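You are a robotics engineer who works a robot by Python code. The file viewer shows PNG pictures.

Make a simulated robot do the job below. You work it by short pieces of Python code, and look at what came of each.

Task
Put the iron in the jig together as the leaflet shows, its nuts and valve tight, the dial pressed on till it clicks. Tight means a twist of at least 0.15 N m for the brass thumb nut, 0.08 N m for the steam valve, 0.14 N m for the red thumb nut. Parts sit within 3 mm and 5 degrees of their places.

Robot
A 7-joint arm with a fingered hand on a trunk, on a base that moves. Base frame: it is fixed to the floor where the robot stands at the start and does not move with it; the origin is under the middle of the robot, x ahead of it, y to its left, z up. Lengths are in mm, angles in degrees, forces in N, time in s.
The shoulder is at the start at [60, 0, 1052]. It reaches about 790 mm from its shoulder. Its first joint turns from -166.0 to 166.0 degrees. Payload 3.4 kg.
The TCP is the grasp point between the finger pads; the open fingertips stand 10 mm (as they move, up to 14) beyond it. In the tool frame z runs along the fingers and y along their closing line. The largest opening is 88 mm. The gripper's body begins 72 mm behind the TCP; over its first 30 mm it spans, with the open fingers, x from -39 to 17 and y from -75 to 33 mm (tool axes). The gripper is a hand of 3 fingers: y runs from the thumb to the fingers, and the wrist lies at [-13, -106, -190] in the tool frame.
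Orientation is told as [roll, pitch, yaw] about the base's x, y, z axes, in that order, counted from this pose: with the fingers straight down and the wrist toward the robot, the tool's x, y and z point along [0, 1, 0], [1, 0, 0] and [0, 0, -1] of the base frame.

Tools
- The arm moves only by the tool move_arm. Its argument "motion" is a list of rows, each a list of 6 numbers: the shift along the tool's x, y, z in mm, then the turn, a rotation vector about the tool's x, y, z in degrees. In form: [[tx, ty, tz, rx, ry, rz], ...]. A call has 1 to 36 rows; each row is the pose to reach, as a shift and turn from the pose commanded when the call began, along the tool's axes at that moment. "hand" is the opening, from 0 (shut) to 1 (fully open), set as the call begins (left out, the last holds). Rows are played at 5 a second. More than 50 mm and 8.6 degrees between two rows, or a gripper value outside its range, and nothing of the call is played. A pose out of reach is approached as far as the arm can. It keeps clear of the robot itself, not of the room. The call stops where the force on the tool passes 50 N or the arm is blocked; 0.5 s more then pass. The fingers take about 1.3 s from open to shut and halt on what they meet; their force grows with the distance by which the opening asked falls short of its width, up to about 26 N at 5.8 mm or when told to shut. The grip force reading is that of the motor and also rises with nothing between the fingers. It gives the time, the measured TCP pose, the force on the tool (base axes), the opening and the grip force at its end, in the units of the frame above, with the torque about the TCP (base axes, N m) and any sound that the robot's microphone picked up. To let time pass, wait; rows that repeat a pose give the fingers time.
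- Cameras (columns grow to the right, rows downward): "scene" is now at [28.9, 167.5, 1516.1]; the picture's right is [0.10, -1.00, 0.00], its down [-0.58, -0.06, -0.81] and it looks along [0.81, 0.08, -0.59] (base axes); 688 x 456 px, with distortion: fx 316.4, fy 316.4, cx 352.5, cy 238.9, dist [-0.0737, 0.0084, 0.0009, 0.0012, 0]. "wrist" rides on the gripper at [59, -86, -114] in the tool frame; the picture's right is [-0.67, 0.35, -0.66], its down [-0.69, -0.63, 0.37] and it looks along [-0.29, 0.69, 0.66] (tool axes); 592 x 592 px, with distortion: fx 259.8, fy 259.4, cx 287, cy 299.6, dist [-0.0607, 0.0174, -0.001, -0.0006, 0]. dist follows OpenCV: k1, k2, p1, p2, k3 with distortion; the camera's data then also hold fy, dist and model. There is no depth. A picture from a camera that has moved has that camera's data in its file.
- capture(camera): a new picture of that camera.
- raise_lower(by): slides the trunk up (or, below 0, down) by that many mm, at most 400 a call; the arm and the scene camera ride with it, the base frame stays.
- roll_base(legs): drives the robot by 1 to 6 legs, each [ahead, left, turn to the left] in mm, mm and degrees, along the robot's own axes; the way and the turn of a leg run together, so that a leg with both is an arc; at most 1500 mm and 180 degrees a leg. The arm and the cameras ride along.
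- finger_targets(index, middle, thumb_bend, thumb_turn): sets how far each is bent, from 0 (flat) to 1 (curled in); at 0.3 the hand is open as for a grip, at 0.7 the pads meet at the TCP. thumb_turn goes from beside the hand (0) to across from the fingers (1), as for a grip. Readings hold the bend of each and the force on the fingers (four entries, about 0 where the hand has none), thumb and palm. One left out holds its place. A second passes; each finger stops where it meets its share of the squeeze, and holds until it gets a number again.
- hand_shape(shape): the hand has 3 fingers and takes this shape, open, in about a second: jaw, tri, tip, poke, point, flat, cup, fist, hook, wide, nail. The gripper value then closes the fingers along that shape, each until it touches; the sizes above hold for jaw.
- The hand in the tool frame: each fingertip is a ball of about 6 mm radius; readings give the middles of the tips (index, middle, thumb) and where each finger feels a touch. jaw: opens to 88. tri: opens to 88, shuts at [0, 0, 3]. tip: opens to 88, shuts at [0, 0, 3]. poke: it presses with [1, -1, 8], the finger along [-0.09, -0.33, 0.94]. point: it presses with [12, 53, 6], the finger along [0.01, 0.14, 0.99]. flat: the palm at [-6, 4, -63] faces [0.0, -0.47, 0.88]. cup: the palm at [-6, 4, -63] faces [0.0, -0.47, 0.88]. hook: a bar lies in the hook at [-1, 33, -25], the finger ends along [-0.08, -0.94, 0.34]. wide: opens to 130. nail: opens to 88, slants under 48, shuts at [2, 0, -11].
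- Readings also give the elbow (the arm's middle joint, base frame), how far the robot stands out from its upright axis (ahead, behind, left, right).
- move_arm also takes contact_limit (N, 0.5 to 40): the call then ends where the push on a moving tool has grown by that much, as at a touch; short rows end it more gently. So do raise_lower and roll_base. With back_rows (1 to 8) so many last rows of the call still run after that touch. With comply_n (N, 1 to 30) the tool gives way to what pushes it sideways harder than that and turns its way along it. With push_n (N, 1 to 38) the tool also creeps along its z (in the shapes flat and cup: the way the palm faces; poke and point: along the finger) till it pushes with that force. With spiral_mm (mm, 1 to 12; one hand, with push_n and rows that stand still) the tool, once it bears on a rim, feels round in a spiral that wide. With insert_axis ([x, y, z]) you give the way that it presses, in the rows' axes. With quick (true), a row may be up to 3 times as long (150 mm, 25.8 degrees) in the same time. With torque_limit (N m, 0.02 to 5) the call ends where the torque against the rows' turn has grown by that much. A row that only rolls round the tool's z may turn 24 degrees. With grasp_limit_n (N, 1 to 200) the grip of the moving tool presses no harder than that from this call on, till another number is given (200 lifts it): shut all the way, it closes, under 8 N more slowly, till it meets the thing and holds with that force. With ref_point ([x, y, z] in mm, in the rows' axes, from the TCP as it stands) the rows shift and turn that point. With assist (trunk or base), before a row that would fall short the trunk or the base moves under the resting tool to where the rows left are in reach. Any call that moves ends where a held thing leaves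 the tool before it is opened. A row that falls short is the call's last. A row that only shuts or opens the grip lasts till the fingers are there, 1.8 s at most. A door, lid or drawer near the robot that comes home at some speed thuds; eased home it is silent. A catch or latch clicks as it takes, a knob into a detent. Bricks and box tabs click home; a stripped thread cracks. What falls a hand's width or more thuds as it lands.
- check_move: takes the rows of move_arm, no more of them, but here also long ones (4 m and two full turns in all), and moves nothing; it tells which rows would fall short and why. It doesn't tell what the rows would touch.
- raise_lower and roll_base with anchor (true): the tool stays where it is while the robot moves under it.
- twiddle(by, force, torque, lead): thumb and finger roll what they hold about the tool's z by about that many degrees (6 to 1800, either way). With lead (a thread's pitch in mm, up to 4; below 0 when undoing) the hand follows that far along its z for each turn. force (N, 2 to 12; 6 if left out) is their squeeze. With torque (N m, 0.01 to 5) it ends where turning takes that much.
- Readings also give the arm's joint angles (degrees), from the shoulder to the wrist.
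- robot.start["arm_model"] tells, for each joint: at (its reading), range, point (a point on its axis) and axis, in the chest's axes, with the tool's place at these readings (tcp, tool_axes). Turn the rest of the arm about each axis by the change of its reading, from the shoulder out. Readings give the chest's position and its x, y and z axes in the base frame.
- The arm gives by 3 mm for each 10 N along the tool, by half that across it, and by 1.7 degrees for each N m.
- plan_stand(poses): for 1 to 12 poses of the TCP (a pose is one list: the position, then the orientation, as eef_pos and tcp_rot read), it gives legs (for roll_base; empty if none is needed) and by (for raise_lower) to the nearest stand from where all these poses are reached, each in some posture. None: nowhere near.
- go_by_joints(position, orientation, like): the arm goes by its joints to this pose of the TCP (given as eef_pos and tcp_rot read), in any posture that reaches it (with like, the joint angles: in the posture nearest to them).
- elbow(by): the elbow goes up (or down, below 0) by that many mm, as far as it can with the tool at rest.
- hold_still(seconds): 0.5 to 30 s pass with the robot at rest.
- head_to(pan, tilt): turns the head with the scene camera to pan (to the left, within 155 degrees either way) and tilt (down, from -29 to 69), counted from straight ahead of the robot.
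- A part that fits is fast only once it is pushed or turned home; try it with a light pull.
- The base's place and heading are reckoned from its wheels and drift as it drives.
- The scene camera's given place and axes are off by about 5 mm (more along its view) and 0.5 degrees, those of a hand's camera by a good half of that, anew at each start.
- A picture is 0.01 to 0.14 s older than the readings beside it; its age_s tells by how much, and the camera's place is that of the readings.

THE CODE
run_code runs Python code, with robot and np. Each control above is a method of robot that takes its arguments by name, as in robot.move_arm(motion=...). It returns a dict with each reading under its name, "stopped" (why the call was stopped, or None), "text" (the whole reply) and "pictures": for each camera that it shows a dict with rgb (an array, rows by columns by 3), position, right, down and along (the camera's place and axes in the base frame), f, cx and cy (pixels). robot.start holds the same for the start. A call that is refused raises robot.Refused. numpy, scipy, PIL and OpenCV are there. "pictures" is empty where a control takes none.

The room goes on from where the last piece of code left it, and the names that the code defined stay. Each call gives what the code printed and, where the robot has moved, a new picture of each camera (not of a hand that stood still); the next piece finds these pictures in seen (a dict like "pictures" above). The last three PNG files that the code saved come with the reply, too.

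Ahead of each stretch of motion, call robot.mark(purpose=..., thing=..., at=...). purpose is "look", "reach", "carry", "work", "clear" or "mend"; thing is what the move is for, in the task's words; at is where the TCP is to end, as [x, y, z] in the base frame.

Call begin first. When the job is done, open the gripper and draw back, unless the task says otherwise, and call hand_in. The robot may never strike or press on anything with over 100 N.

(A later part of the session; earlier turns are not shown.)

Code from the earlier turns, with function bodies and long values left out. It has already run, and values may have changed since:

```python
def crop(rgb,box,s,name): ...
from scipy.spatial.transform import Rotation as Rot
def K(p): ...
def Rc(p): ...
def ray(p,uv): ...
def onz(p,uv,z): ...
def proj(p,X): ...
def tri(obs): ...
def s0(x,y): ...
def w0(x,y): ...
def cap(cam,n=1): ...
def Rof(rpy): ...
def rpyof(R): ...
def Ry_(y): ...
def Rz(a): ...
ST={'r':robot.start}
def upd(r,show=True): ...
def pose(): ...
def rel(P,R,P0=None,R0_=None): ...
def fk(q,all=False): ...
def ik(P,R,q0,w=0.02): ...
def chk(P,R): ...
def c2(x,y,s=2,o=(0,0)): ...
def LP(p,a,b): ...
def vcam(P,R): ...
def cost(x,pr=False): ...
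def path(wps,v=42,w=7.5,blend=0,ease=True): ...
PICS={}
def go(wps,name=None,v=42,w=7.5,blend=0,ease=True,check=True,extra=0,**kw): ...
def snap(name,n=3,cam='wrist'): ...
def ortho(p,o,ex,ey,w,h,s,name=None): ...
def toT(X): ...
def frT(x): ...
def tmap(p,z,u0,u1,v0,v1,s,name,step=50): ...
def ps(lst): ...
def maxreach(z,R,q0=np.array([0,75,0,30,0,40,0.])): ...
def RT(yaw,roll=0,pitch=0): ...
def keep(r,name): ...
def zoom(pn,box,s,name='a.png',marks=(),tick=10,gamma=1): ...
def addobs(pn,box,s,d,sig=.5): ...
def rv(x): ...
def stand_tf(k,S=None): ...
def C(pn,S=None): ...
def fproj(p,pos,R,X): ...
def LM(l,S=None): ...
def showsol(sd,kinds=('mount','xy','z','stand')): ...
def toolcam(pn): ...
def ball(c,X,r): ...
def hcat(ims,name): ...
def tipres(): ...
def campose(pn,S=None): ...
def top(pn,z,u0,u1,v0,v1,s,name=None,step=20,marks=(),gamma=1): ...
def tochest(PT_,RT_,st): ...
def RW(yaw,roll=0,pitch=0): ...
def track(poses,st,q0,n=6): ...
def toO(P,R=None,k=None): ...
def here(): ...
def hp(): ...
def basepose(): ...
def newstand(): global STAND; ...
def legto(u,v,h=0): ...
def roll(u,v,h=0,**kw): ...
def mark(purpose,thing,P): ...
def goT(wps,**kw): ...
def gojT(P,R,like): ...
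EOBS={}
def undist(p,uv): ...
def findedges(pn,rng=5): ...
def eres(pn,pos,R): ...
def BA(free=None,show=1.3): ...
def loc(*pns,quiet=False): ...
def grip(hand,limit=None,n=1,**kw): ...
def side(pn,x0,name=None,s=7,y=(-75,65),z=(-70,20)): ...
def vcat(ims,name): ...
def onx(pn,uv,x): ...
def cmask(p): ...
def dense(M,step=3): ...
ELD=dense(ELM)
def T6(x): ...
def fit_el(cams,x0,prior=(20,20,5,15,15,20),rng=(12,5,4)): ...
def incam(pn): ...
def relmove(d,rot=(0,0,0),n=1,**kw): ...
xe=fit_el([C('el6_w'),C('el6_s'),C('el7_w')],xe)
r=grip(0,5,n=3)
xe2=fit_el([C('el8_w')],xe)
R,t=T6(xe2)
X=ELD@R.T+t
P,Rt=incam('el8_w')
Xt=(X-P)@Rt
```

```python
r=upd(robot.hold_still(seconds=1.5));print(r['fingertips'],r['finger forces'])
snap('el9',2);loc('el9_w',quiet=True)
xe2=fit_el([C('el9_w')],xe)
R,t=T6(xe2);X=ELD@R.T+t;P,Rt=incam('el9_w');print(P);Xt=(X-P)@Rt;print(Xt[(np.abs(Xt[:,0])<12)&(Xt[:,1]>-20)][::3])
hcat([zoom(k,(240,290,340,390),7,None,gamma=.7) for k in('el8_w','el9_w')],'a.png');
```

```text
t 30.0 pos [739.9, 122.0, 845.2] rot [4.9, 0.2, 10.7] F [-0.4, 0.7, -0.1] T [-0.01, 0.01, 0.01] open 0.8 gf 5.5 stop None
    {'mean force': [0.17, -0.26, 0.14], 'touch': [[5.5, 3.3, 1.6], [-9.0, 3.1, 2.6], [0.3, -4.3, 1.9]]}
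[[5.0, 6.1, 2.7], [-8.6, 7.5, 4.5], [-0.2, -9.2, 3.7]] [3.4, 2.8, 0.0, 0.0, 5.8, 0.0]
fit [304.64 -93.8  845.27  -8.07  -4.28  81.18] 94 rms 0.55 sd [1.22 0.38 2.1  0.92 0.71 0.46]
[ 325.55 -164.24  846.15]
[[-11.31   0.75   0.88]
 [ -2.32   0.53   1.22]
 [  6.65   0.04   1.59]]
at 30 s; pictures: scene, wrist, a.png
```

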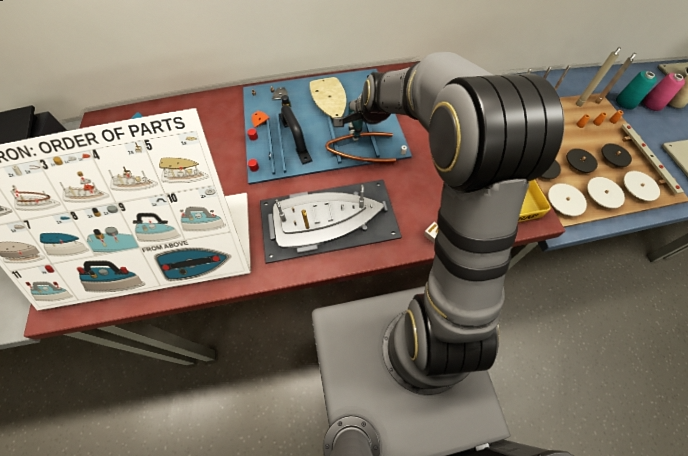

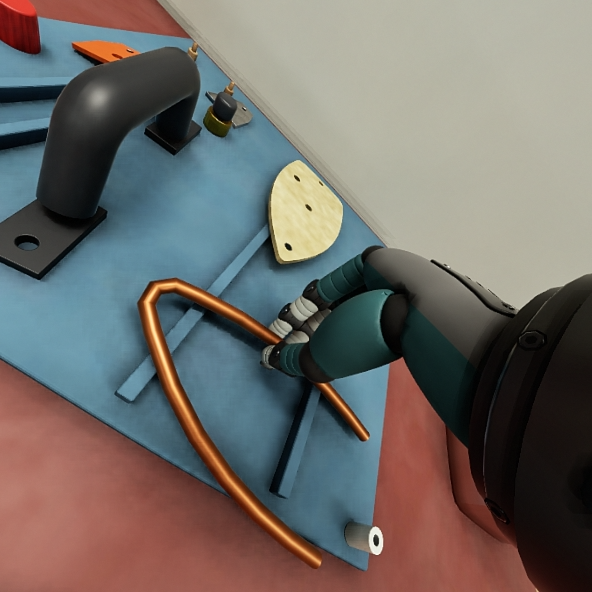

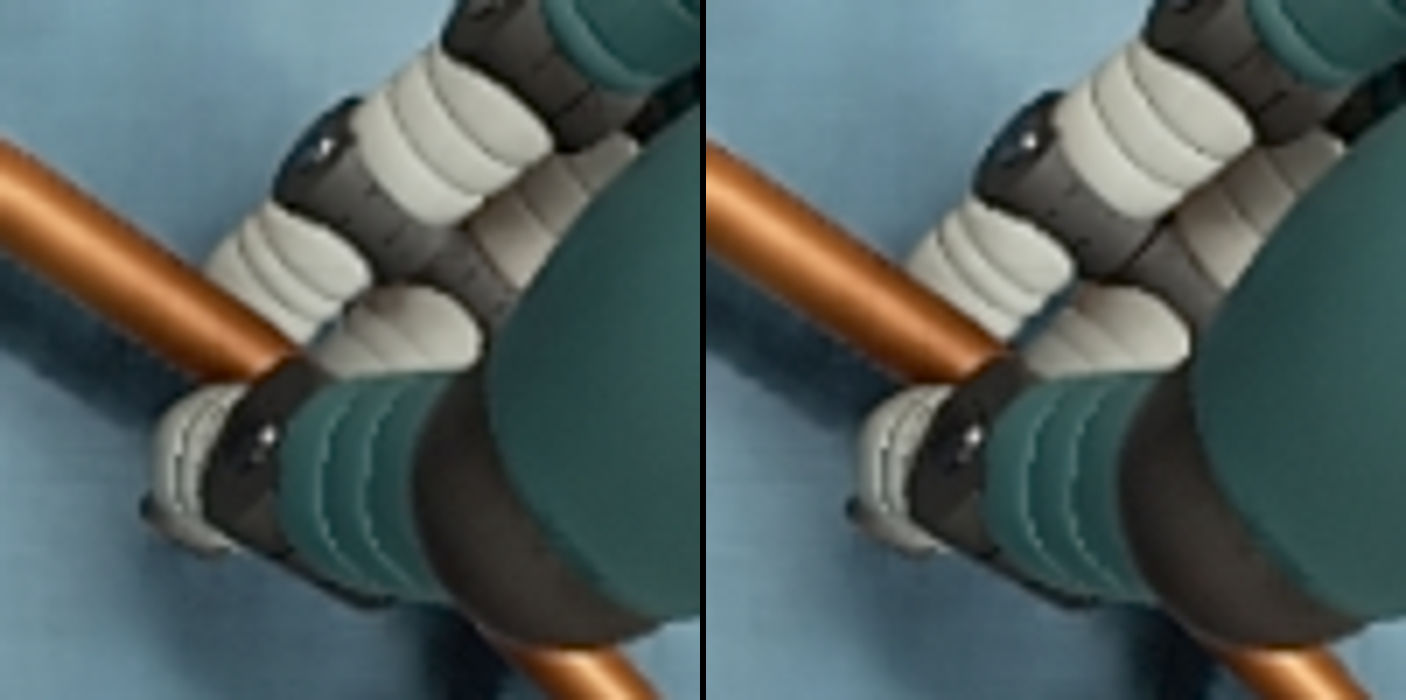

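```python
mark('carry','heating element',(89,-70,856))
r=relmove([0,0,18],n=4,extra=3,hand=0,grasp_limit_n=8);print(r['fingertips'],r['finger forces'])
snap('el10',2);snap('el10',2,'scene');loc('el10_w','el10_s',quiet=True)
xe2=fit_el([C('el10_w'),C('el10_s')],xe+[0,0,14,-8,0,0],rng=(25,8,4))
R,t=T6(xe2);X=ELD@R.T+t;P,Rt=incam('el10_w');print(P);Xt=(X-P)@Rt;print(Xt[(np.abs(Xt[:,0])<12)&(Xt[:,1]>-20)][::3],X[:,2].min())
```

```text
t 31.5 pos [739.9, 122.1, 862.5] rot [4.9, 0.2, 10.7] F [-1.7, -0.7, -1.0] T [0.0, -0.02, -0.01] open 0.0 gf 8.2 stop None
    {'mean force': [-0.69, -0.43, -1.07], 'touch': [None, None, [0.6, -1.9, -3.2]], "joints allow a turn about the tool's z of": [0.0, -120.0]}
  T: [ 325.  -164.3  862.5] yaw -0.4 roll 4.9 pitch 0.2 q [7, 17, 7, 107, 7, 19, -5] chest z 961.4
[[3.6, 5.4, 3.1], [-9.3, 2.7, 2.0], [1.7, -2.6, 1.1]] [0.2, 0.0, 0.0, 0.1, 5.7, 0.0]
fit [327.38 -94.88 851.78 -38.08   1.86  69.72] 171 rms 0.65 sd [0.66 0.16 0.93 1.33 0.39 0.23]
[ 326.24 -163.74  863.85]
[[-11.2   -0.08 -12.52]
 [ -2.62   1.77 -10.54]
 [  5.96   3.41  -8.4 ]] 832.2745679173995
at 32 s; pictures: scene, wrist
```

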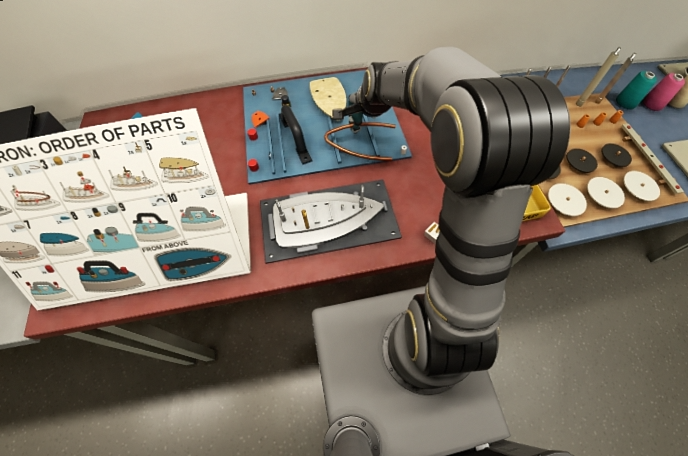

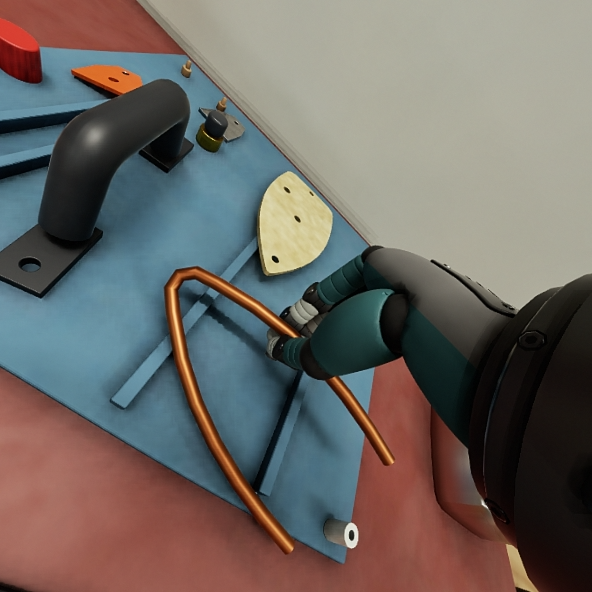

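```python
mark('mend','heating element',(338,-160,841))
r=goT([((333,-163.5,851),RW(-3,3,0)),((339,-163,839.5),RW(-8,0,0))],v=6,blend=.8)
r=grip(0.25,n=1)
snap('el11',2);snap('el11',2,'scene');loc('el11_w','el11_s',quiet=True)
xe=fit_el([C('el11_w'),C('el11_s')],[327,-95,843,-8,-4,72],rng=(25,8,4))
R,t=T6(xe);X=ELD@R.T+t;print(X[::6])
```

```text
t 33.2 pos [753.5, 125.8, 841.9] rot [0.0, -0.4, 3.0] F [-1.5, -0.8, -1.3] T [-0.01, -0.01, 0.02] open 0.0 gf 8.0 stop None
    {"joints allow a turn about the tool's z of": [120.0, -120.0]}
  T: [ 339.1 -163.3  841.9] yaw -8.1 roll 0.0 pitch -0.4 q [-15, 22, -13, 105, -10, 16, 21] chest z 961.4
t 34.7 pos [753.6, 126.8, 842.3] rot [-0.1, -0.4, 3.0] F [0.2, -0.3, 0.2] T [0.02, 0.02, -0.02] open 22.0 gf 0.0 stop None
    {'mean force': [-0.2, -0.12, -0.19], "joints allow a turn about the tool's z of": [120.0, -120.0]}
  tips [[5.1, 15.8, 3.4], [-9.3, 18.1, 3.7], [-0.1, -18.1, 0.7]] ff [0.0, 0.0, 0.1, 0.0, 0.0, 0.1]
fit [337.67 -93.66 842.4   -6.03  -2.82  69.17] 176 rms 0.58 sd [0.6  0.1  0.8  0.26 0.35 0.25]
[[ 315.15 -254.14  838.43]
 [ 322.48 -237.72  839.42]
 [ 329.22 -221.06  840.35]
 [ 335.12 -204.09  841.18]
 [ 340.01 -186.78  841.89]
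 [ 343.67 -169.17  842.47]
 [ 345.78 -151.32  842.86]
 [ 346.49 -133.36  843.1 ]
 [ 345.77 -115.38  843.16]
 [ 342.54  -98.25  842.93]
 [ 326.98  -95.19  841.15]
 [ 314.   -107.56  839.53]
 [ 301.69 -120.6   837.99]
 [ 290.63 -134.71  836.58]
 [ 280.77 -149.7   835.31]
 [ 272.02 -165.38  834.16]
 [ 264.43 -181.67  833.14]
 [ 257.83 -198.39  832.23]
 [ 252.05 -215.41  831.41]]
at 35 s; pictures: scene, wrist
```

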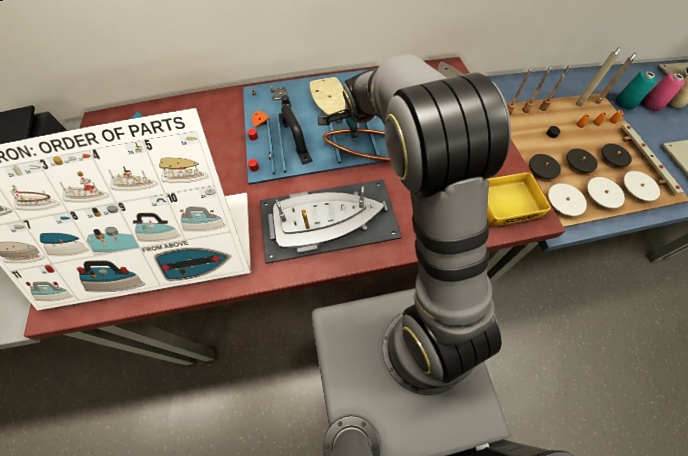

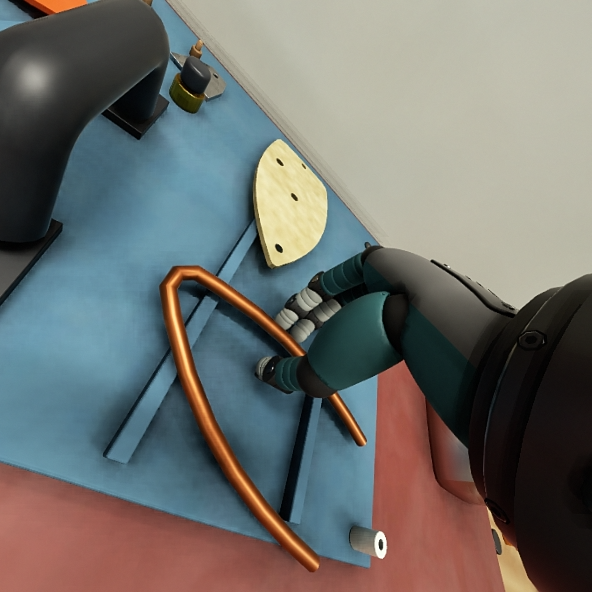

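```python
Re,te=T6(xe);Rg=Re@np.diag([1,-1,-1.]);G=te+Re@np.array([-67,1.5,0.8]);print(G,rpyof(Rg))
P,R=here()
goT([(P+[0,0,14],R),(G+[0,0,19],Rg),(G+[0,0,9],Rg)],v=12,w=6,blend=.6,hand=0.95)
snap('el12',2);loc('el12_w',quiet=True)
xe=fit_el([C('el11_w'),C('el11_s'),C('el12_w')],xe)
R,t=T6(xe);X=ELD@R.T+t;P,Rt=incam('el12_w');Xt=(X-P)@Rt;print(Xt[(np.abs(Xt[:,0])<10)][::2],ST['r']['fingertips'])
```

```text
[ 312.4  -155.68  839.75] [  2.83  -6.03 -21.12]
t 36.4 pos [724.6, 126.7, 848.0] rot [2.9, -6.0, -9.7] F [-1.1, 0.2, 0.1] T [0.03, -0.02, 0.01] open 78.5 gf 0.0 stop None
    {"joints allow a turn about the tool's z of": [150.0, -10.0]}
  T: [ 310.9 -156.9  848. ] yaw -20.8 roll 2.9 pitch -6.0 q [-48, 20, -43, 116, -29, 12, 60] chest z 961.4
fit [334.37 -93.62 846.83  -4.9   -4.34  70.38] 256 rms 0.77 sd [0.28 0.08 0.33 0.16 0.18 0.13]
[[ -7.36  33.2    7.1 ]
 [ -1.47  32.06   6.92]
 [  4.39  30.82   6.74]
 [  7.73 -31.11   5.41]
 [  1.88 -32.4    5.54]
 [ -4.03 -33.47   5.68]
 [ -9.95 -34.4    5.82]] [[4.8, 47.3, 3.7], [-10.3, 47.3, 3.2], [-0.6, -47.3, 1.7]]
at 36 s; pictures: scene, wrist
```

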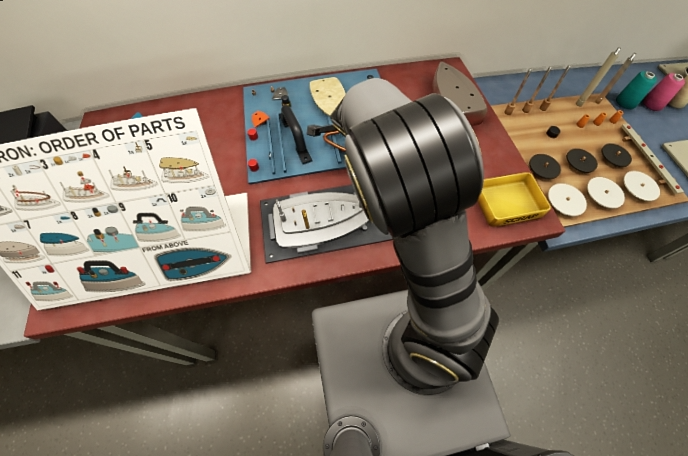

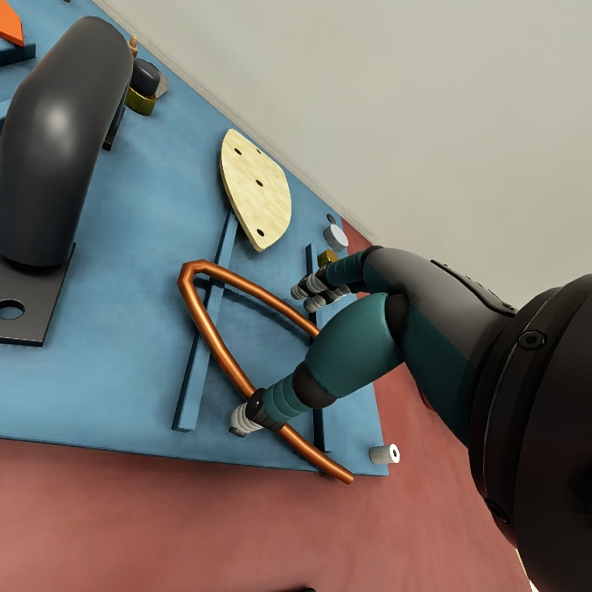

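```python
sd=BA();showsol(sd,('mount',));print(LM('mA:mat'),LM('mA:table'))
for cams in (['el11_w','el11_s'],['el11_w','el12_w'],['el12_w'],['el11_w']):
    x=fit_el([C(k) for k in cams],xe);R,t=T6(x);X=ELD@R.T+t;n=len(X)//2
    print('  far@r2 %.1f far@r1 %.1f near@r1 %.1f near@r2 %s end %s'%(np.interp(-204,X[:n,1],X[:n,2]),np.interp(-115,X[:n,1],X[:n,2]),np.interp(-118,X[n:,1][::-1],X[n:,2][::-1]),X[n:][np.argmin(abs(X[n:,1]+201))],X[-1]))
hcat([top(k,838,235,365,-270,-70,3,None) for k in ('el11_w','el12_w')],'a.png');
```

```text
jig1_w [('pD:plate', [0.3, 1.8])]
mount s [1.64, 1.31, 4.72, -0.43, 0.06, -0.15]±1.8; w [-1.63, 1.05, -2.21, -0.36, -0.01, -0.02]±1.2
[250.05  94.86 827.87] [250.05  94.86 820.93]
fit [336.96 -93.17 842.89  -6.    -2.9   69.24] 177 rms 0.61 sd [0.61 0.1  0.8  0.27 0.35 0.25]
  far@r2 841.5 far@r1 843.6 near@r1 838.7 near@r2 [ 256.18 -200.77  832.39] end [ 247.86 -226.43  831.17]
fit [333.61 -93.07 847.41  -4.71  -4.37  70.43] 176 rms 0.65 sd [0.28 0.08 0.33 0.16 0.19 0.14]
  far@r2 842.5 far@r1 847.3 near@r1 842.9 near@r2 [ 255.1  -202.07  834.45] end [ 247.33 -227.86  832.5 ]
fit [335.33 -93.66 845.42  -5.23  -3.9   69.92] 79 rms 0.64 sd [2.53 0.64 2.68 0.66 0.96 0.93]
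  far@r2 841.7 far@r1 845.6 near@r1 841.0 near@r2 [ 255.83 -202.03  833.2 ] end [ 247.83 -227.76  831.48]
fit [335.36 -93.09 845.15  -5.6   -3.72  69.85] 96 rms 0.53 sd [1.54 0.14 2.11 0.73 0.67 0.54]
  far@r2 842.0 far@r1 845.5 near@r1 840.6 near@r2 [ 255.75 -201.4   833.07] end [ 247.72 -227.12  831.45]
at 36 s; pictures: a.png
```

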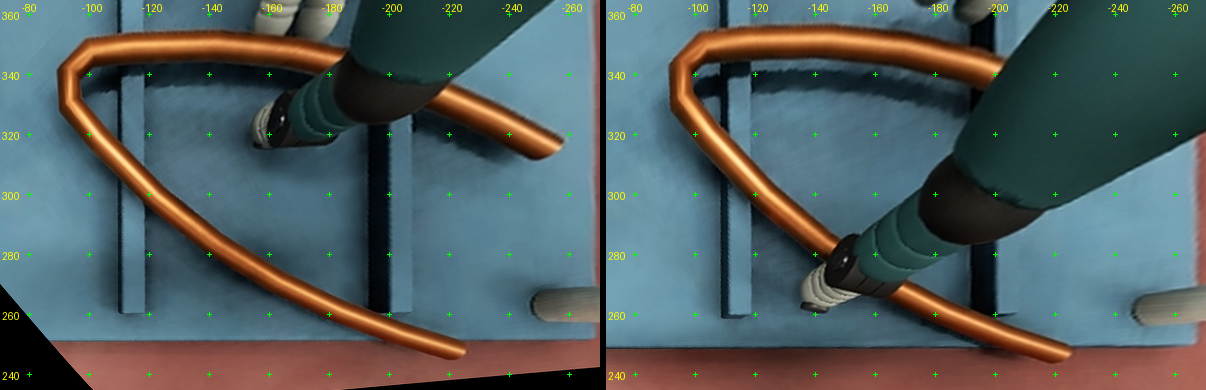

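```python
xe=np.array([335.0,-93.4,845.8,-5.3,-4.0,70.0]);Re,te=T6(xe);Rg=Re@np.diag([1,-1,-1.]);G=te+Re@np.array([-67,1.5,0.0]);P,Rt=incam('el12_w');print(G,P,rpyof(Rg),rpyof(Rt))
relmove(G-P+[0,0,.6],Rot.from_matrix(Rg@Rt.T).as_rotvec(degrees=True),n=2,contact_limit=2.5)
r=grip(0,6,n=4);print(r['bend']);hp()
```

```text
[ 310.74 -155.69  840.99] [ 311.75 -156.23  848.  ] [  4.02  -5.29 -20.37] [  2.9   -5.95 -20.93]
t 37.3 pos [724.2, 127.6, 839.9] rot [3.8, -5.3, -9.2] F [-0.3, 0.0, 0.0] T [0.03, 0.02, 0.01] open 78.5 gf 0.0 stop None
    {"joints allow a turn about the tool's z of": [150.0, -10.0]}
  T: [ 310.7 -155.9  839.9] yaw -20.3 roll 3.8 pitch -5.3 q [-45, 20, -40, 117, -28, 10, 58] chest z 961.4
t 38.9 pos [723.9, 127.8, 839.4] rot [3.8, -5.2, -9.2] F [0.0, -0.1, -0.7] T [0.0, 0.04, -0.01] open 68.1 gf 5.8 stop None
    {'mean force': [0.16, -0.06, -0.12], 'touch': [[3.3, 35.4, -0.2], [-9.8, 37.1, 0.3], [-0.6, -36.0, 1.5]], "joints allow a turn about the tool's z of": [150.0, -10.0]}
  tips [[4.9, 38.1, 2.6], [-10.0, 40.9, 2.9], [0.3, -39.4, 3.0]] ff [3.2, 1.8, 0.0, 0.1, 5.9, 0.0]
[0.4, 0.38, 0.39, 0.99]
  T: [ 310.4 -155.7  839.4] yaw -20.3 roll 3.8 pitch -5.2 q [-45, 20, -40, 117, -28, 10, 58] chest z 961.4
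at 39 s; pictures: scene, wrist
```

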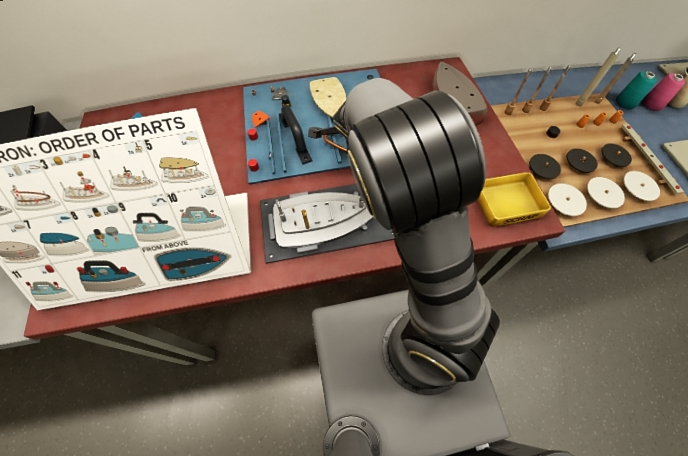

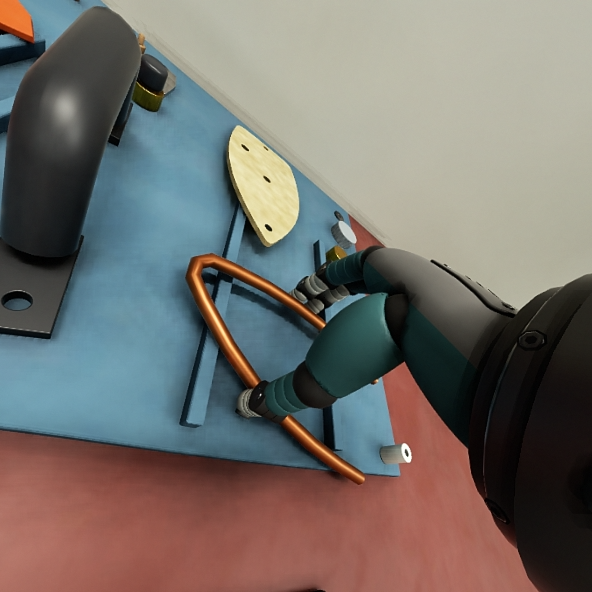

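```python
snap('el13',1)
xh0=fit_el([toolcam('el13_w')],[67,1,0,180,0,0],prior=(5,5,1.5,4,4,6))
mark('carry','heating element',(125,-83,845))
r=relmove([0,0,20],n=4,extra=4);print(r['fingertips'],r['finger forces'])
snap('el14',2)
xh=fit_el([toolcam('el14_w')],xh0,prior=(8,5,2,8,8,8))
```

```text
fit [ 65.62   1.99   0.43 179.5   -0.59   0.49] 79 rms 0.64 sd [0.15 1.16 1.38 0.43 0.61 0.46]
t 41.6 pos [724.4, 127.0, 861.0] rot [3.8, -5.3, -9.2] F [-0.1, -0.1, -1.3] T [0.02, -0.01, 0.01] open 68.0 gf 6.3 stop None
    {'mean force': [0.11, -0.1, -1.09], 'touch': [[4.4, 36.5, -0.3], [-9.8, 36.3, 0.5], [-2.0, -35.2, 1.5]], "joints allow a turn about the tool's z of": [140.0, -10.0]}
  T: [ 310.7 -156.6  861. ] yaw -20.3 roll 3.8 pitch -5.3 q [-44, 16, -40, 116, -28, 14, 56] chest z 961.4
[[4.9, 38.1, 2.6], [-10.0, 40.9, 2.9], [0.3, -39.4, 3.0]] [2.9, 2.0, 0.1, 0.0, 5.2, 0.1]
fit [ 65.     5.31  -1.93 178.47   3.02   1.8 ] 78 rms 0.64 sd [0.17 2.02 2.29 0.58 0.84 0.73]
at 42 s; pictures: scene, wrist
```

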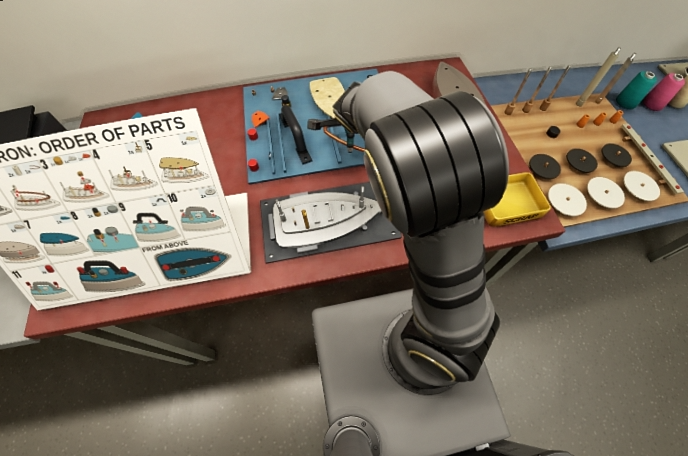

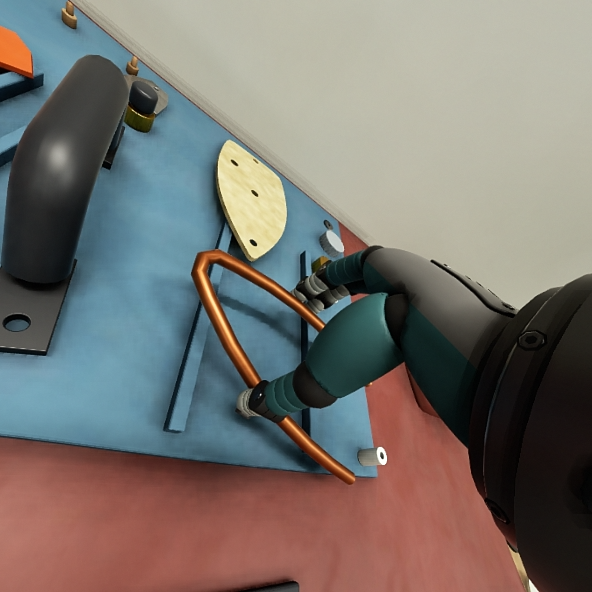

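```python
r=upd(robot.hold_still(seconds=1.0));print(r['fingertips'],r['finger forces'])
snap('el15',2)
xh2=fit_el([toolcam('el15_w')],xh,prior=(8,5,2,8,8,8))
```

```text
t 42.6 pos [724.4, 127.0, 860.9] rot [3.8, -5.3, -9.2] F [0.3, 0.3, -0.4] T [0.03, 0.02, 0.0] open 66.2 gf 5.5 stop None
    {'mean force': [0.02, -0.04, -0.79], 'touch': [[4.2, 36.1, 0.2], [-10.7, 36.5, 1.1], [-2.6, -35.0, 0.2]]}
[[4.9, 38.1, 2.6], [-8.5, 40.5, 3.9], [-0.8, -39.5, 3.4]] [2.7, 2.3, 0.0, 0.0, 5.1, 0.0]
fit [ 64.77   3.8   -2.19 178.89   2.76   0.64] 78 rms 0.57 sd [0.15 1.42 1.62 0.45 0.65 0.53]
at 43 s; pictures: scene, wrist
```

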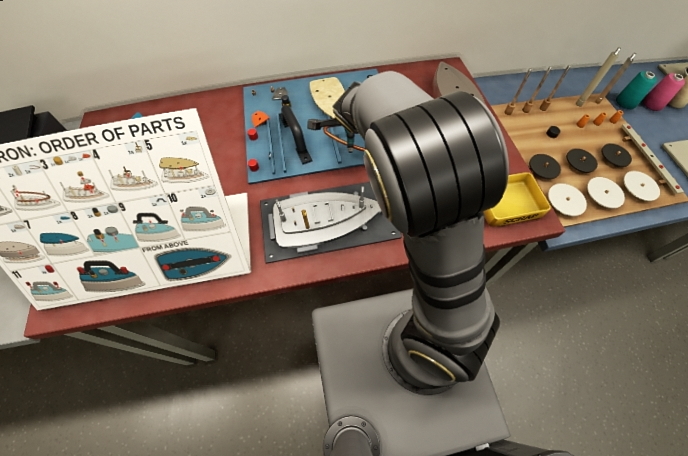

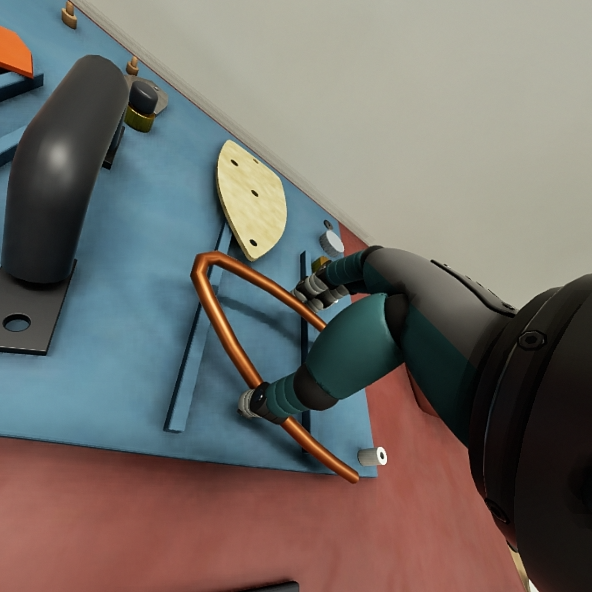

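```python
def toolfor(xh,Rdes,tdes):
    Rh,th=T6(xh);Rt=Rdes@Rh.T;return tdes-Rt@th,Rt
Pd,Rd=toolfor(xh2,Rz(-90),np.array([125,-149.8,934.]));print(Pd,rpyof(Rd))
P,R=here()
r=goT([(P+[0,0,30],R),((285,-160,925),RW(10)),((200,-135,938),RW(100)),(Pd,Rd)],v=28,w=7,blend=2,hand=0,grasp_limit_n=8)
print(r['fingertips'],r['finger forces'])
snap('el16',3);snap('el16',2,'scene');
```

```text
[128.05 -84.96 934.99] [  -2.74    1.14 -179.36]
NOT MOVED would fall short: row 28, 29 (row 28: joint 6, 7 at its end (1 is at the shoulder); short by 2.0 mm and 9.0 degrees; another posture of the arm reaches the last pose; with assist the robot looks for a place from which the rows are in reach)
fingertips at the last pose, as now bent (base frame): [[494.0, 151.0, 932.0], [490.0, 164.0, 932.0], [570.0, 172.0, 933.0]]
Traceback (most recent call last):
  File "code48", line 6, in <module>
    r=goT([(P+[0,0,30],R),((285,-160,925),RW(10)),((200,-135,938),RW(100)),(Pd,Rd)],v=28,w=7,blend=2,hand=0,grasp_limit_n=8)
  File "code25", line 24, in goT
    r=go([toO(P,R) for P,R in wps],**kw);hp();return r
  File "code10", line 28, in go
    if 'every row is in reach' not in t: print('NOT MOVED',t);raise RuntimeError('reach')
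                                                              ^^^^^^^^^^^^^^^^^^^^^^^^^^^
RuntimeError: reach
at 43 s; pictures: scene, wrist
```

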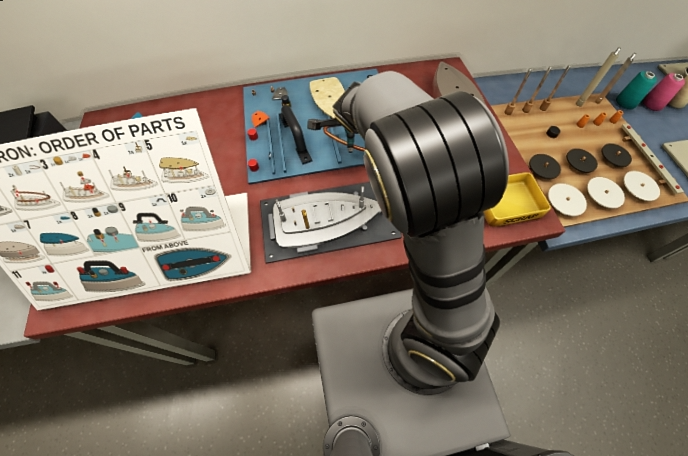

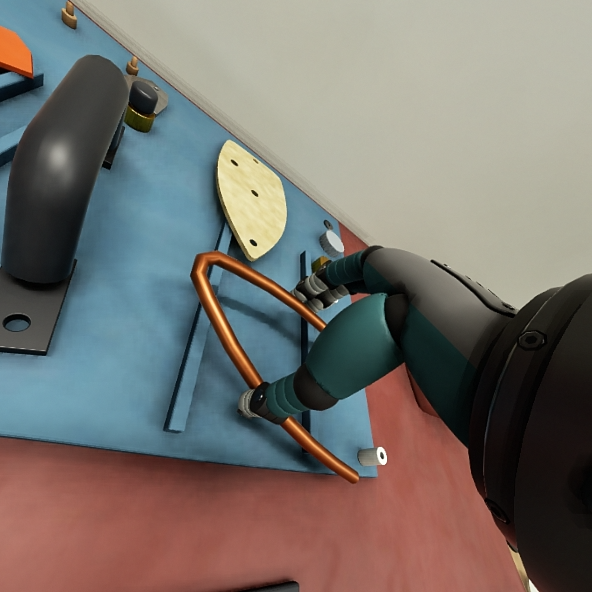

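```python
def chkT(wps,dz=0,v=42,w=7.5,blend=0,db=None):
    W=[toO(np.array(P,float)-[0,0,dz],R) for P,R in wps]
    rows=[rel(P,R) for P,R in path(W,v,w,blend)]
    if len(rows)>36: rows=[rel(P,R) for P,R in W]
    return robot.check_move(motion=rows)['text'].split('\n')[0]
for dz in (0,40,70,100):
  for mid in [((285,-160,935),RW(10)),((200,-135,938),RW(100))],[((250,-130,935),RW(30)),((170,-100,938),RW(110))],[((250,-90,935),RW(20)),((150,-40,938),RW(110))]:
    print(dz,chkT(mid+[(Pd,Rd),(Pd-[0,0,90],Rd)],dz,blend=2)[:150])
```

```text
0 would fall short: row 26 (row 26: joint 6, 7 at its end (1 is at the shoulder); short by 1.0 mm and 8.0 degrees; another posture of the arm reaches th
0 would fall short: row 25 (row 25: joint 6, 7 at its end (1 is at the shoulder); short by 2.0 mm and 9.0 degrees; another posture of the arm reaches th
0 would fall short: row 25 (row 25: joint 6, 7 at its end (1 is at the shoulder); short by 1.0 mm and 13.0 degrees; another posture of the arm reaches t
40 would fall short: row 26 (row 26: joint 4 at its end (1 is at the shoulder); short by 6.0 mm and 216.0 degrees; another posture of the arm reaches the
40 would fall short: row 25 (row 25: joint 4 at its end (1 is at the shoulder); short by 5.0 mm and 221.0 degrees; another posture of the arm reaches the
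40 would fall short: row 25 (row 25: joint 4 at its end (1 is at the shoulder); short by 5.0 mm and 224.0 degrees; another posture of the arm reaches the
70 would fall short: row 26 (row 26: joint 4 at its end (1 is at the shoulder); short by 7.0 mm and 230.0 degrees; another posture of the arm reaches the
70 would fall short: row 25 (row 25: joint 4 at its end (1 is at the shoulder); short by 4.0 mm and 235.0 degrees; another posture of the arm reaches the
70 would fall short: row 25 (row 25: joint 4 at its end (1 is at the shoulder); short by 5.0 mm and 238.0 degrees; another posture of the arm reaches the
100 would fall short: row 26 (row 26: joint 4 at its end (1 is at the shoulder); short by 8.0 mm and 236.0 degrees; another posture of the arm reaches the
100 would fall short: row 25 (row 25: joint 4 at its end (1 is at the shoulder); short by 5.0 mm and 241.0 degrees; another posture of the arm reaches the
100 would fall short: row 25 (row 25: joint 4 at its end (1 is at the shoulder); short by 5.0 mm and 244.0 degrees; another posture of the arm reaches the
at 43 s; pictures: scene, wrist
```

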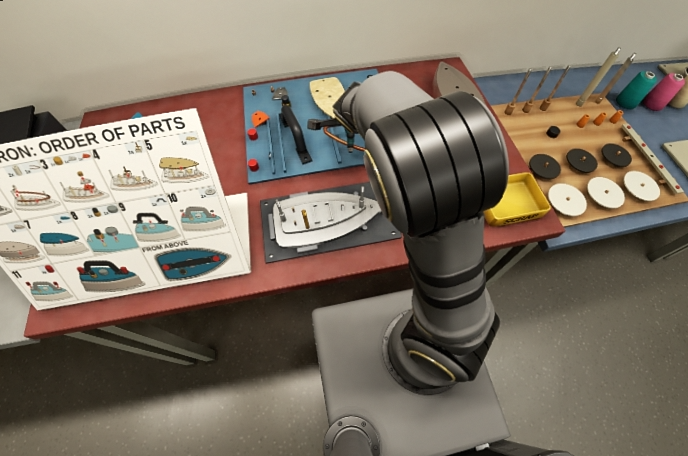

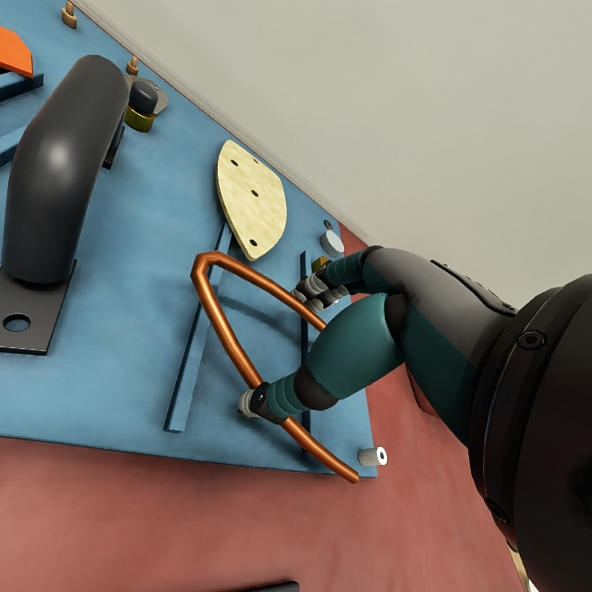

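```python
def mkrows(poses):
    rows=[];prev=np.zeros(3)
    for P,R in poses:
        r=np.array(rel(P,R));v=r[3:];a=np.linalg.norm(v)
        if a>1e-6:
            alt=v*(a-360)/a
            if np.linalg.norm(alt-prev)<np.linalg.norm(v-prev): v=alt
        prev=v;rows.append(list(map(float,np.r_[r[:3],v])))
    return rows
def go(wps,name=None,v=42,w=7.5,blend=0,ease=True,check=True,extra=0,**kw):
    if isinstance(wps,tuple): wps=[wps]
    rows=mkrows(path(wps,v,w,blend,ease));rows+=[rows[-1]]*extra
    if check:
        t=robot.check_move(motion=rows)['text']
        if 'every row is in reach' not in t: print('NOT MOVED',t);raise RuntimeError('reach')
    return upd(robot.move_arm(motion=rows,**kw))
def chkT(wps,dz=0,v=42,w=7.5,blend=0):
    W=[toO(np.array(P,float)-[0,0,dz],R) for P,R in wps]
    rows=mkrows(path(W,v,w,blend))
    if len(rows)>36: rows=mkrows(path(W,v*3,w*3,blend/3))
    return robot.check_move(motion=rows)['text'].split('\n')[0]
for dz in (0,40,70):
  for mid in [((285,-160,935),RW(10)),((200,-135,938),RW(100))],:
    print(dz,chkT(mid+[(Pd,Rd),(Pd-[0,0,90],Rd)],dz,blend=2)[:150])
```

```text
0 every row is in reach
40 every row is in reach
70 every row is in reach
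at 43 s; pictures: scene, wrist
```

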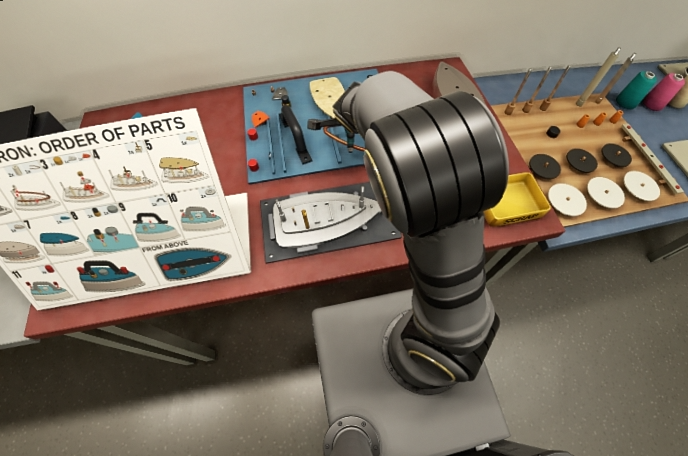

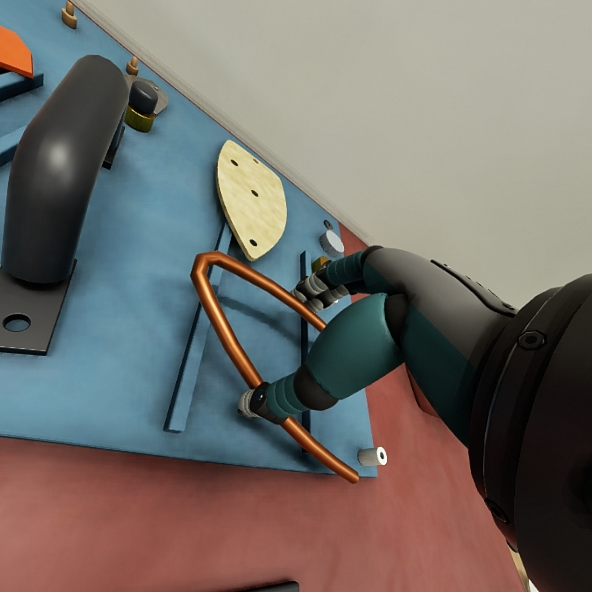

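```python
P,R=here()
r=goT([(P+[0,0,30],R),((285,-160,925),RW(10)),((200,-135,938),RW(100)),(Pd,Rd)],v=28,w=7,blend=2,hand=0,grasp_limit_n=8)
print(r['fingertips'],r['finger forces'])
snap('el16',3);snap('el16',2,'scene');
```

```text
t 44.4 pos [706.1, 120.4, 915.7] rot [0.4, -1.2, 13.2] F [-1.0, 0.9, 0.6] T [0.01, 0.03, -0.01] open 29.9 gf 8.5 stop stopped in row 7: the held thing left the tool; the commanded pose is now the measured one
    {"joints allow a turn about the tool's z of": [0.0, 0.0], 'stopped in row 7': 'the held thing left the tool; the commanded pose is now the measured one'}
  T: [ 291.5 -159.5  915.7] yaw 2.1 roll 0.4 pitch -1.2 q [-20, 5, -19, 113, 6, 24, -6] chest z 961.4
[[4.5, 18.2, 2.1], [-8.3, 23.1, 2.9], [1.5, -13.7, 0.5]] [0.0, 0.0, 0.0, 0.0, 0.0, 0.1]
at 46 s; pictures: scene, wrist
```

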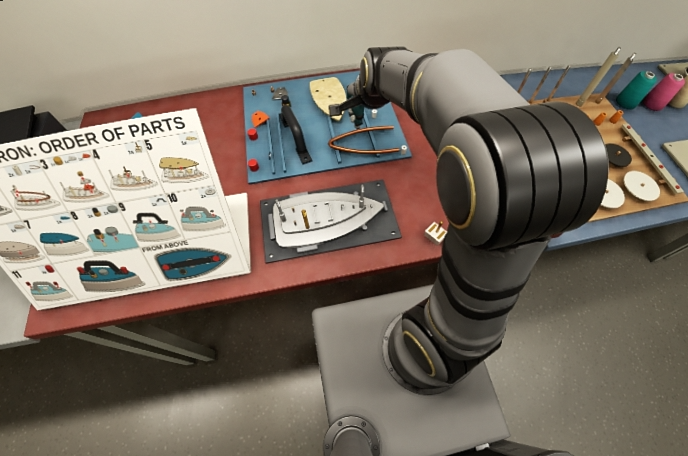

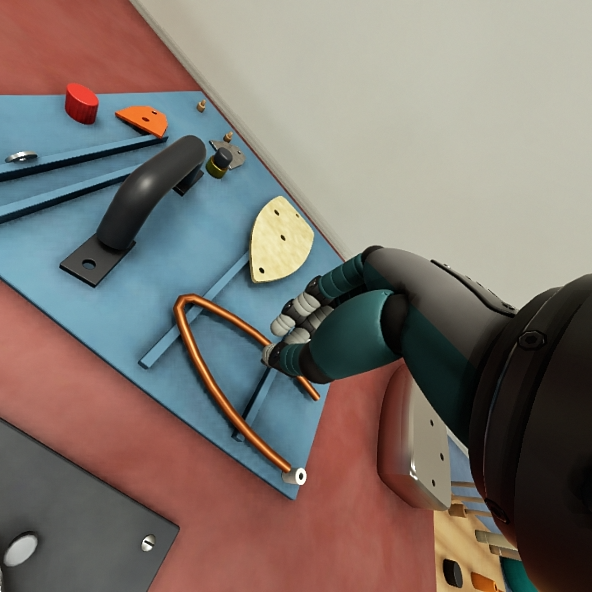

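```python
loc('el16_w','el16_s',quiet=True)
xe=fit_el([C('el16_w')],[325,-105,841.5,0,0,86],prior=(20,20,.2,.3,.3,20),rng=(25,8,4))
R,t=T6(xe);X=ELD@R.T+t
hcat([top('el16_w',841.5,245,385,-290,-80,4,None,marks=[(X,(0,255,0))]),top('el1_w',841.5,245,385,-290,-200,4,None)],'a.png');
```

```text
el16_w [('mD:table', 'mA:table', -2.8)]
fit [ 312.24 -100.95  841.5    -0.02   -0.02   84.64] 86 rms 0.39 sd [0.19 0.16 0.2  0.22 0.27 0.15]
at 46 s; pictures: a.png
```

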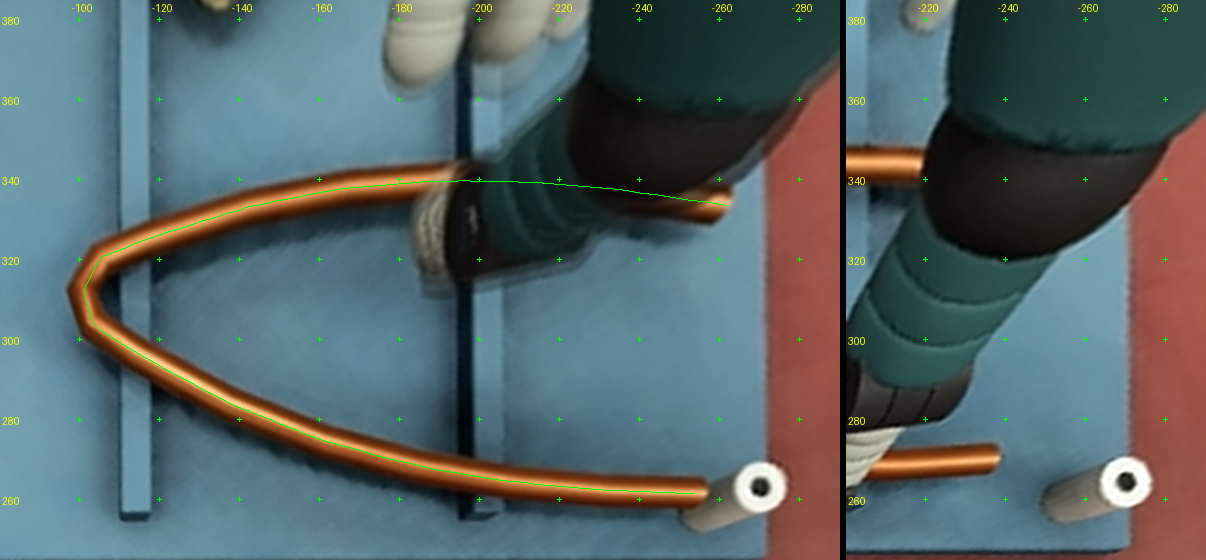

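```python
EOBS.pop('el16_w');EOBS.pop('el16_s')
Re,te=T6([312.2,-101,841.5,0,0,84.6]);Rg=Re@np.diag([1,-1,-1.]);G=te+Re@np.array([-73,1.0,1.0]);print(G,rpyof(Rg))
mark('mend','heating element',G)
goT([(G+[0,0,30],Rg),(G+[0,0,12],Rg)],v=18,w=6,blend=.6,hand=1.0,extra=2)
snap('el17',2);loc('el17_w',quiet=True)
xe=fit_el([C('el17_w')],[312.2,-101,841.5,0,0,84.6],prior=(20,20,.2,.3,.3,20))
Re,te=T6(xe);Rg=Re@np.diag([1,-1,-1.]);G=te+Re@np.array([-73,1.0,1.0]);P,Rt=incam('el17_w');print(G,P)
relmove(G-P+[0,0,.7],Rot.from_matrix(Rg@Rt.T).as_rotvec(degrees=True),n=2,contact_limit=2.5)
r=grip(0,6,n=4);print(r['bend']);hp()
snap('el18',1)
```

```text
[ 304.33 -173.58  842.5 ] [ 0.   0.  -5.4]
t 47.1 pos [721.1, 108.1, 853.6] rot [0.1, -0.1, 5.6] F [0.3, -0.1, 0.5] T [-0.01, 0.0, -0.02] open 82.1 gf 0.0 stop None
    {'mean force': [-0.07, 0.11, -0.18], "joints allow a turn about the tool's z of": [140.0, 0.0]}
  T: [ 303.7 -174.5  853.6] yaw -5.5 roll 0.1 pitch -0.1 q [-21, 15, -21, 114, 4, 16, 4] chest z 961.4
el17_w [('pB:table', 'pC:table', -1.0), ('mD:table', 'mA:table', -2.5)]
fit [ 313.77 -100.17  841.56   -0.35    0.26   84.31] 83 rms 0.45 sd [0.19 0.11 0.21 0.25 0.28 0.16]
[ 305.52 -172.71  842.88] [ 303.22 -172.15  855.77]
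t 48.1 pos [723.9, 109.9, 841.5] rot [-0.4, -0.5, 5.2] F [0.4, 0.1, -0.1] T [-0.05, -0.03, -0.02] open 82.1 gf 0.0 stop None
    {"joints allow a turn about the tool's z of": [140.0, 0.0]}
  T: [ 306.9 -173.   841.5] yaw -5.9 roll -0.4 pitch -0.5 q [-22, 17, -22, 114, 3, 13, 6] chest z 961.4
t 49.5 pos [724.1, 109.8, 841.2] rot [-0.4, -0.5, 5.2] F [0.7, 0.4, -0.1] T [-0.02, 0.02, 0.0] open 68.3 gf 6.2 stop None
    {'mean force': [-0.1, 0.0, -0.03], 'touch': [[5.1, 38.2, 0.4], [-9.5, 40.2, 2.3], [-1.5, -34.3, 1.0]], "joints allow a turn about the tool's z of": [140.0, 0.0]}
  tips [[5.5, 41.5, 3.2], [-9.0, 44.0, 2.7], [0.0, -38.4, 3.6]] ff [4.2, 3.1, 0.0, 0.0, 6.7, 0.0]
[0.37, 0.36, 0.42, 0.99]
  T: [ 307.1 -173.2  841.2] yaw -5.9 roll -0.4 pitch -0.5 q [-22, 17, -22, 114, 3, 13, 6] chest z 961.4
at 50 s; pictures: scene, wrist
```

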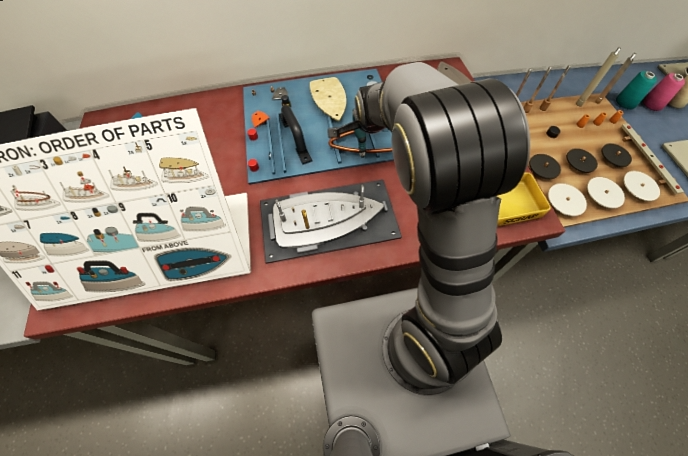

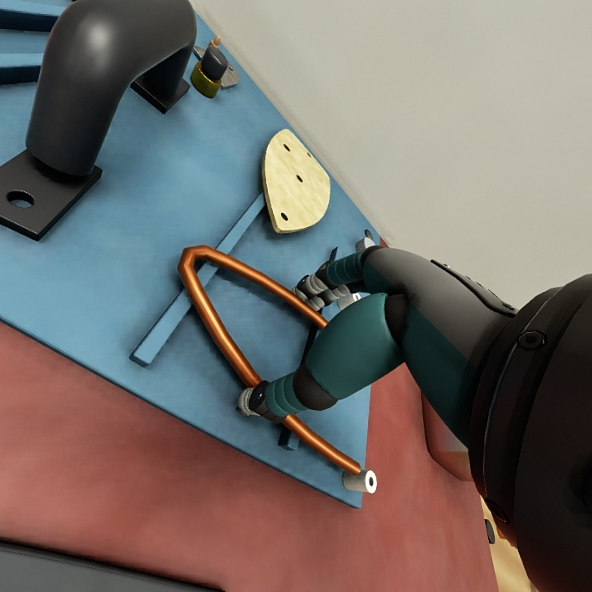

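```python
r=relmove([0,0,-4],n=4,extra=3,contact_limit=14);print(r['fingertips'],r['finger forces'])
snap('el19',1)
for k in ('el18_w','el19_w'): xh=fit_el([toolcam(k)],[73,2,0,180,0,0],prior=(5,.7,5,.5,.5,3))
```

```text
t 51.1 pos [723.2, 108.2, 837.7] rot [-0.4, -0.6, 5.3] F [1.8, 2.7, 2.0] T [0.01, 0.0, -0.02] open 67.3 gf 5.6 stop None
    {'mean force': [0.42, 1.47, 2.25], 'touch': [[4.9, 37.8, -2.4], [-9.2, 39.9, -0.2], [0.2, -34.7, -2.7]], "joints allow a turn about the tool's z of": [140.0, 0.0]}
  T: [ 305.9 -174.6  837.7] yaw -5.8 roll -0.4 pitch -0.6 q [-21, 17, -22, 114, 3, 12, 6] chest z 961.4
[[5.5, 41.5, 3.2], [-8.9, 43.5, 3.7], [1.2, -37.2, 2.7]] [4.6, 2.4, 0.0, 0.1, 5.9, 0.0]
fit [ 71.34   1.85  -0.41 179.92  -0.04  -0.79] 81 rms 0.49 sd [0.14 0.59 0.7  0.27 0.34 0.24]
fit [ 71.68   2.34  -3.29 180.3    0.19  -0.75] 82 rms 0.64 sd [0.15 0.67 0.77 0.29 0.36 0.27]
at 51 s; pictures: scene, wrist
```

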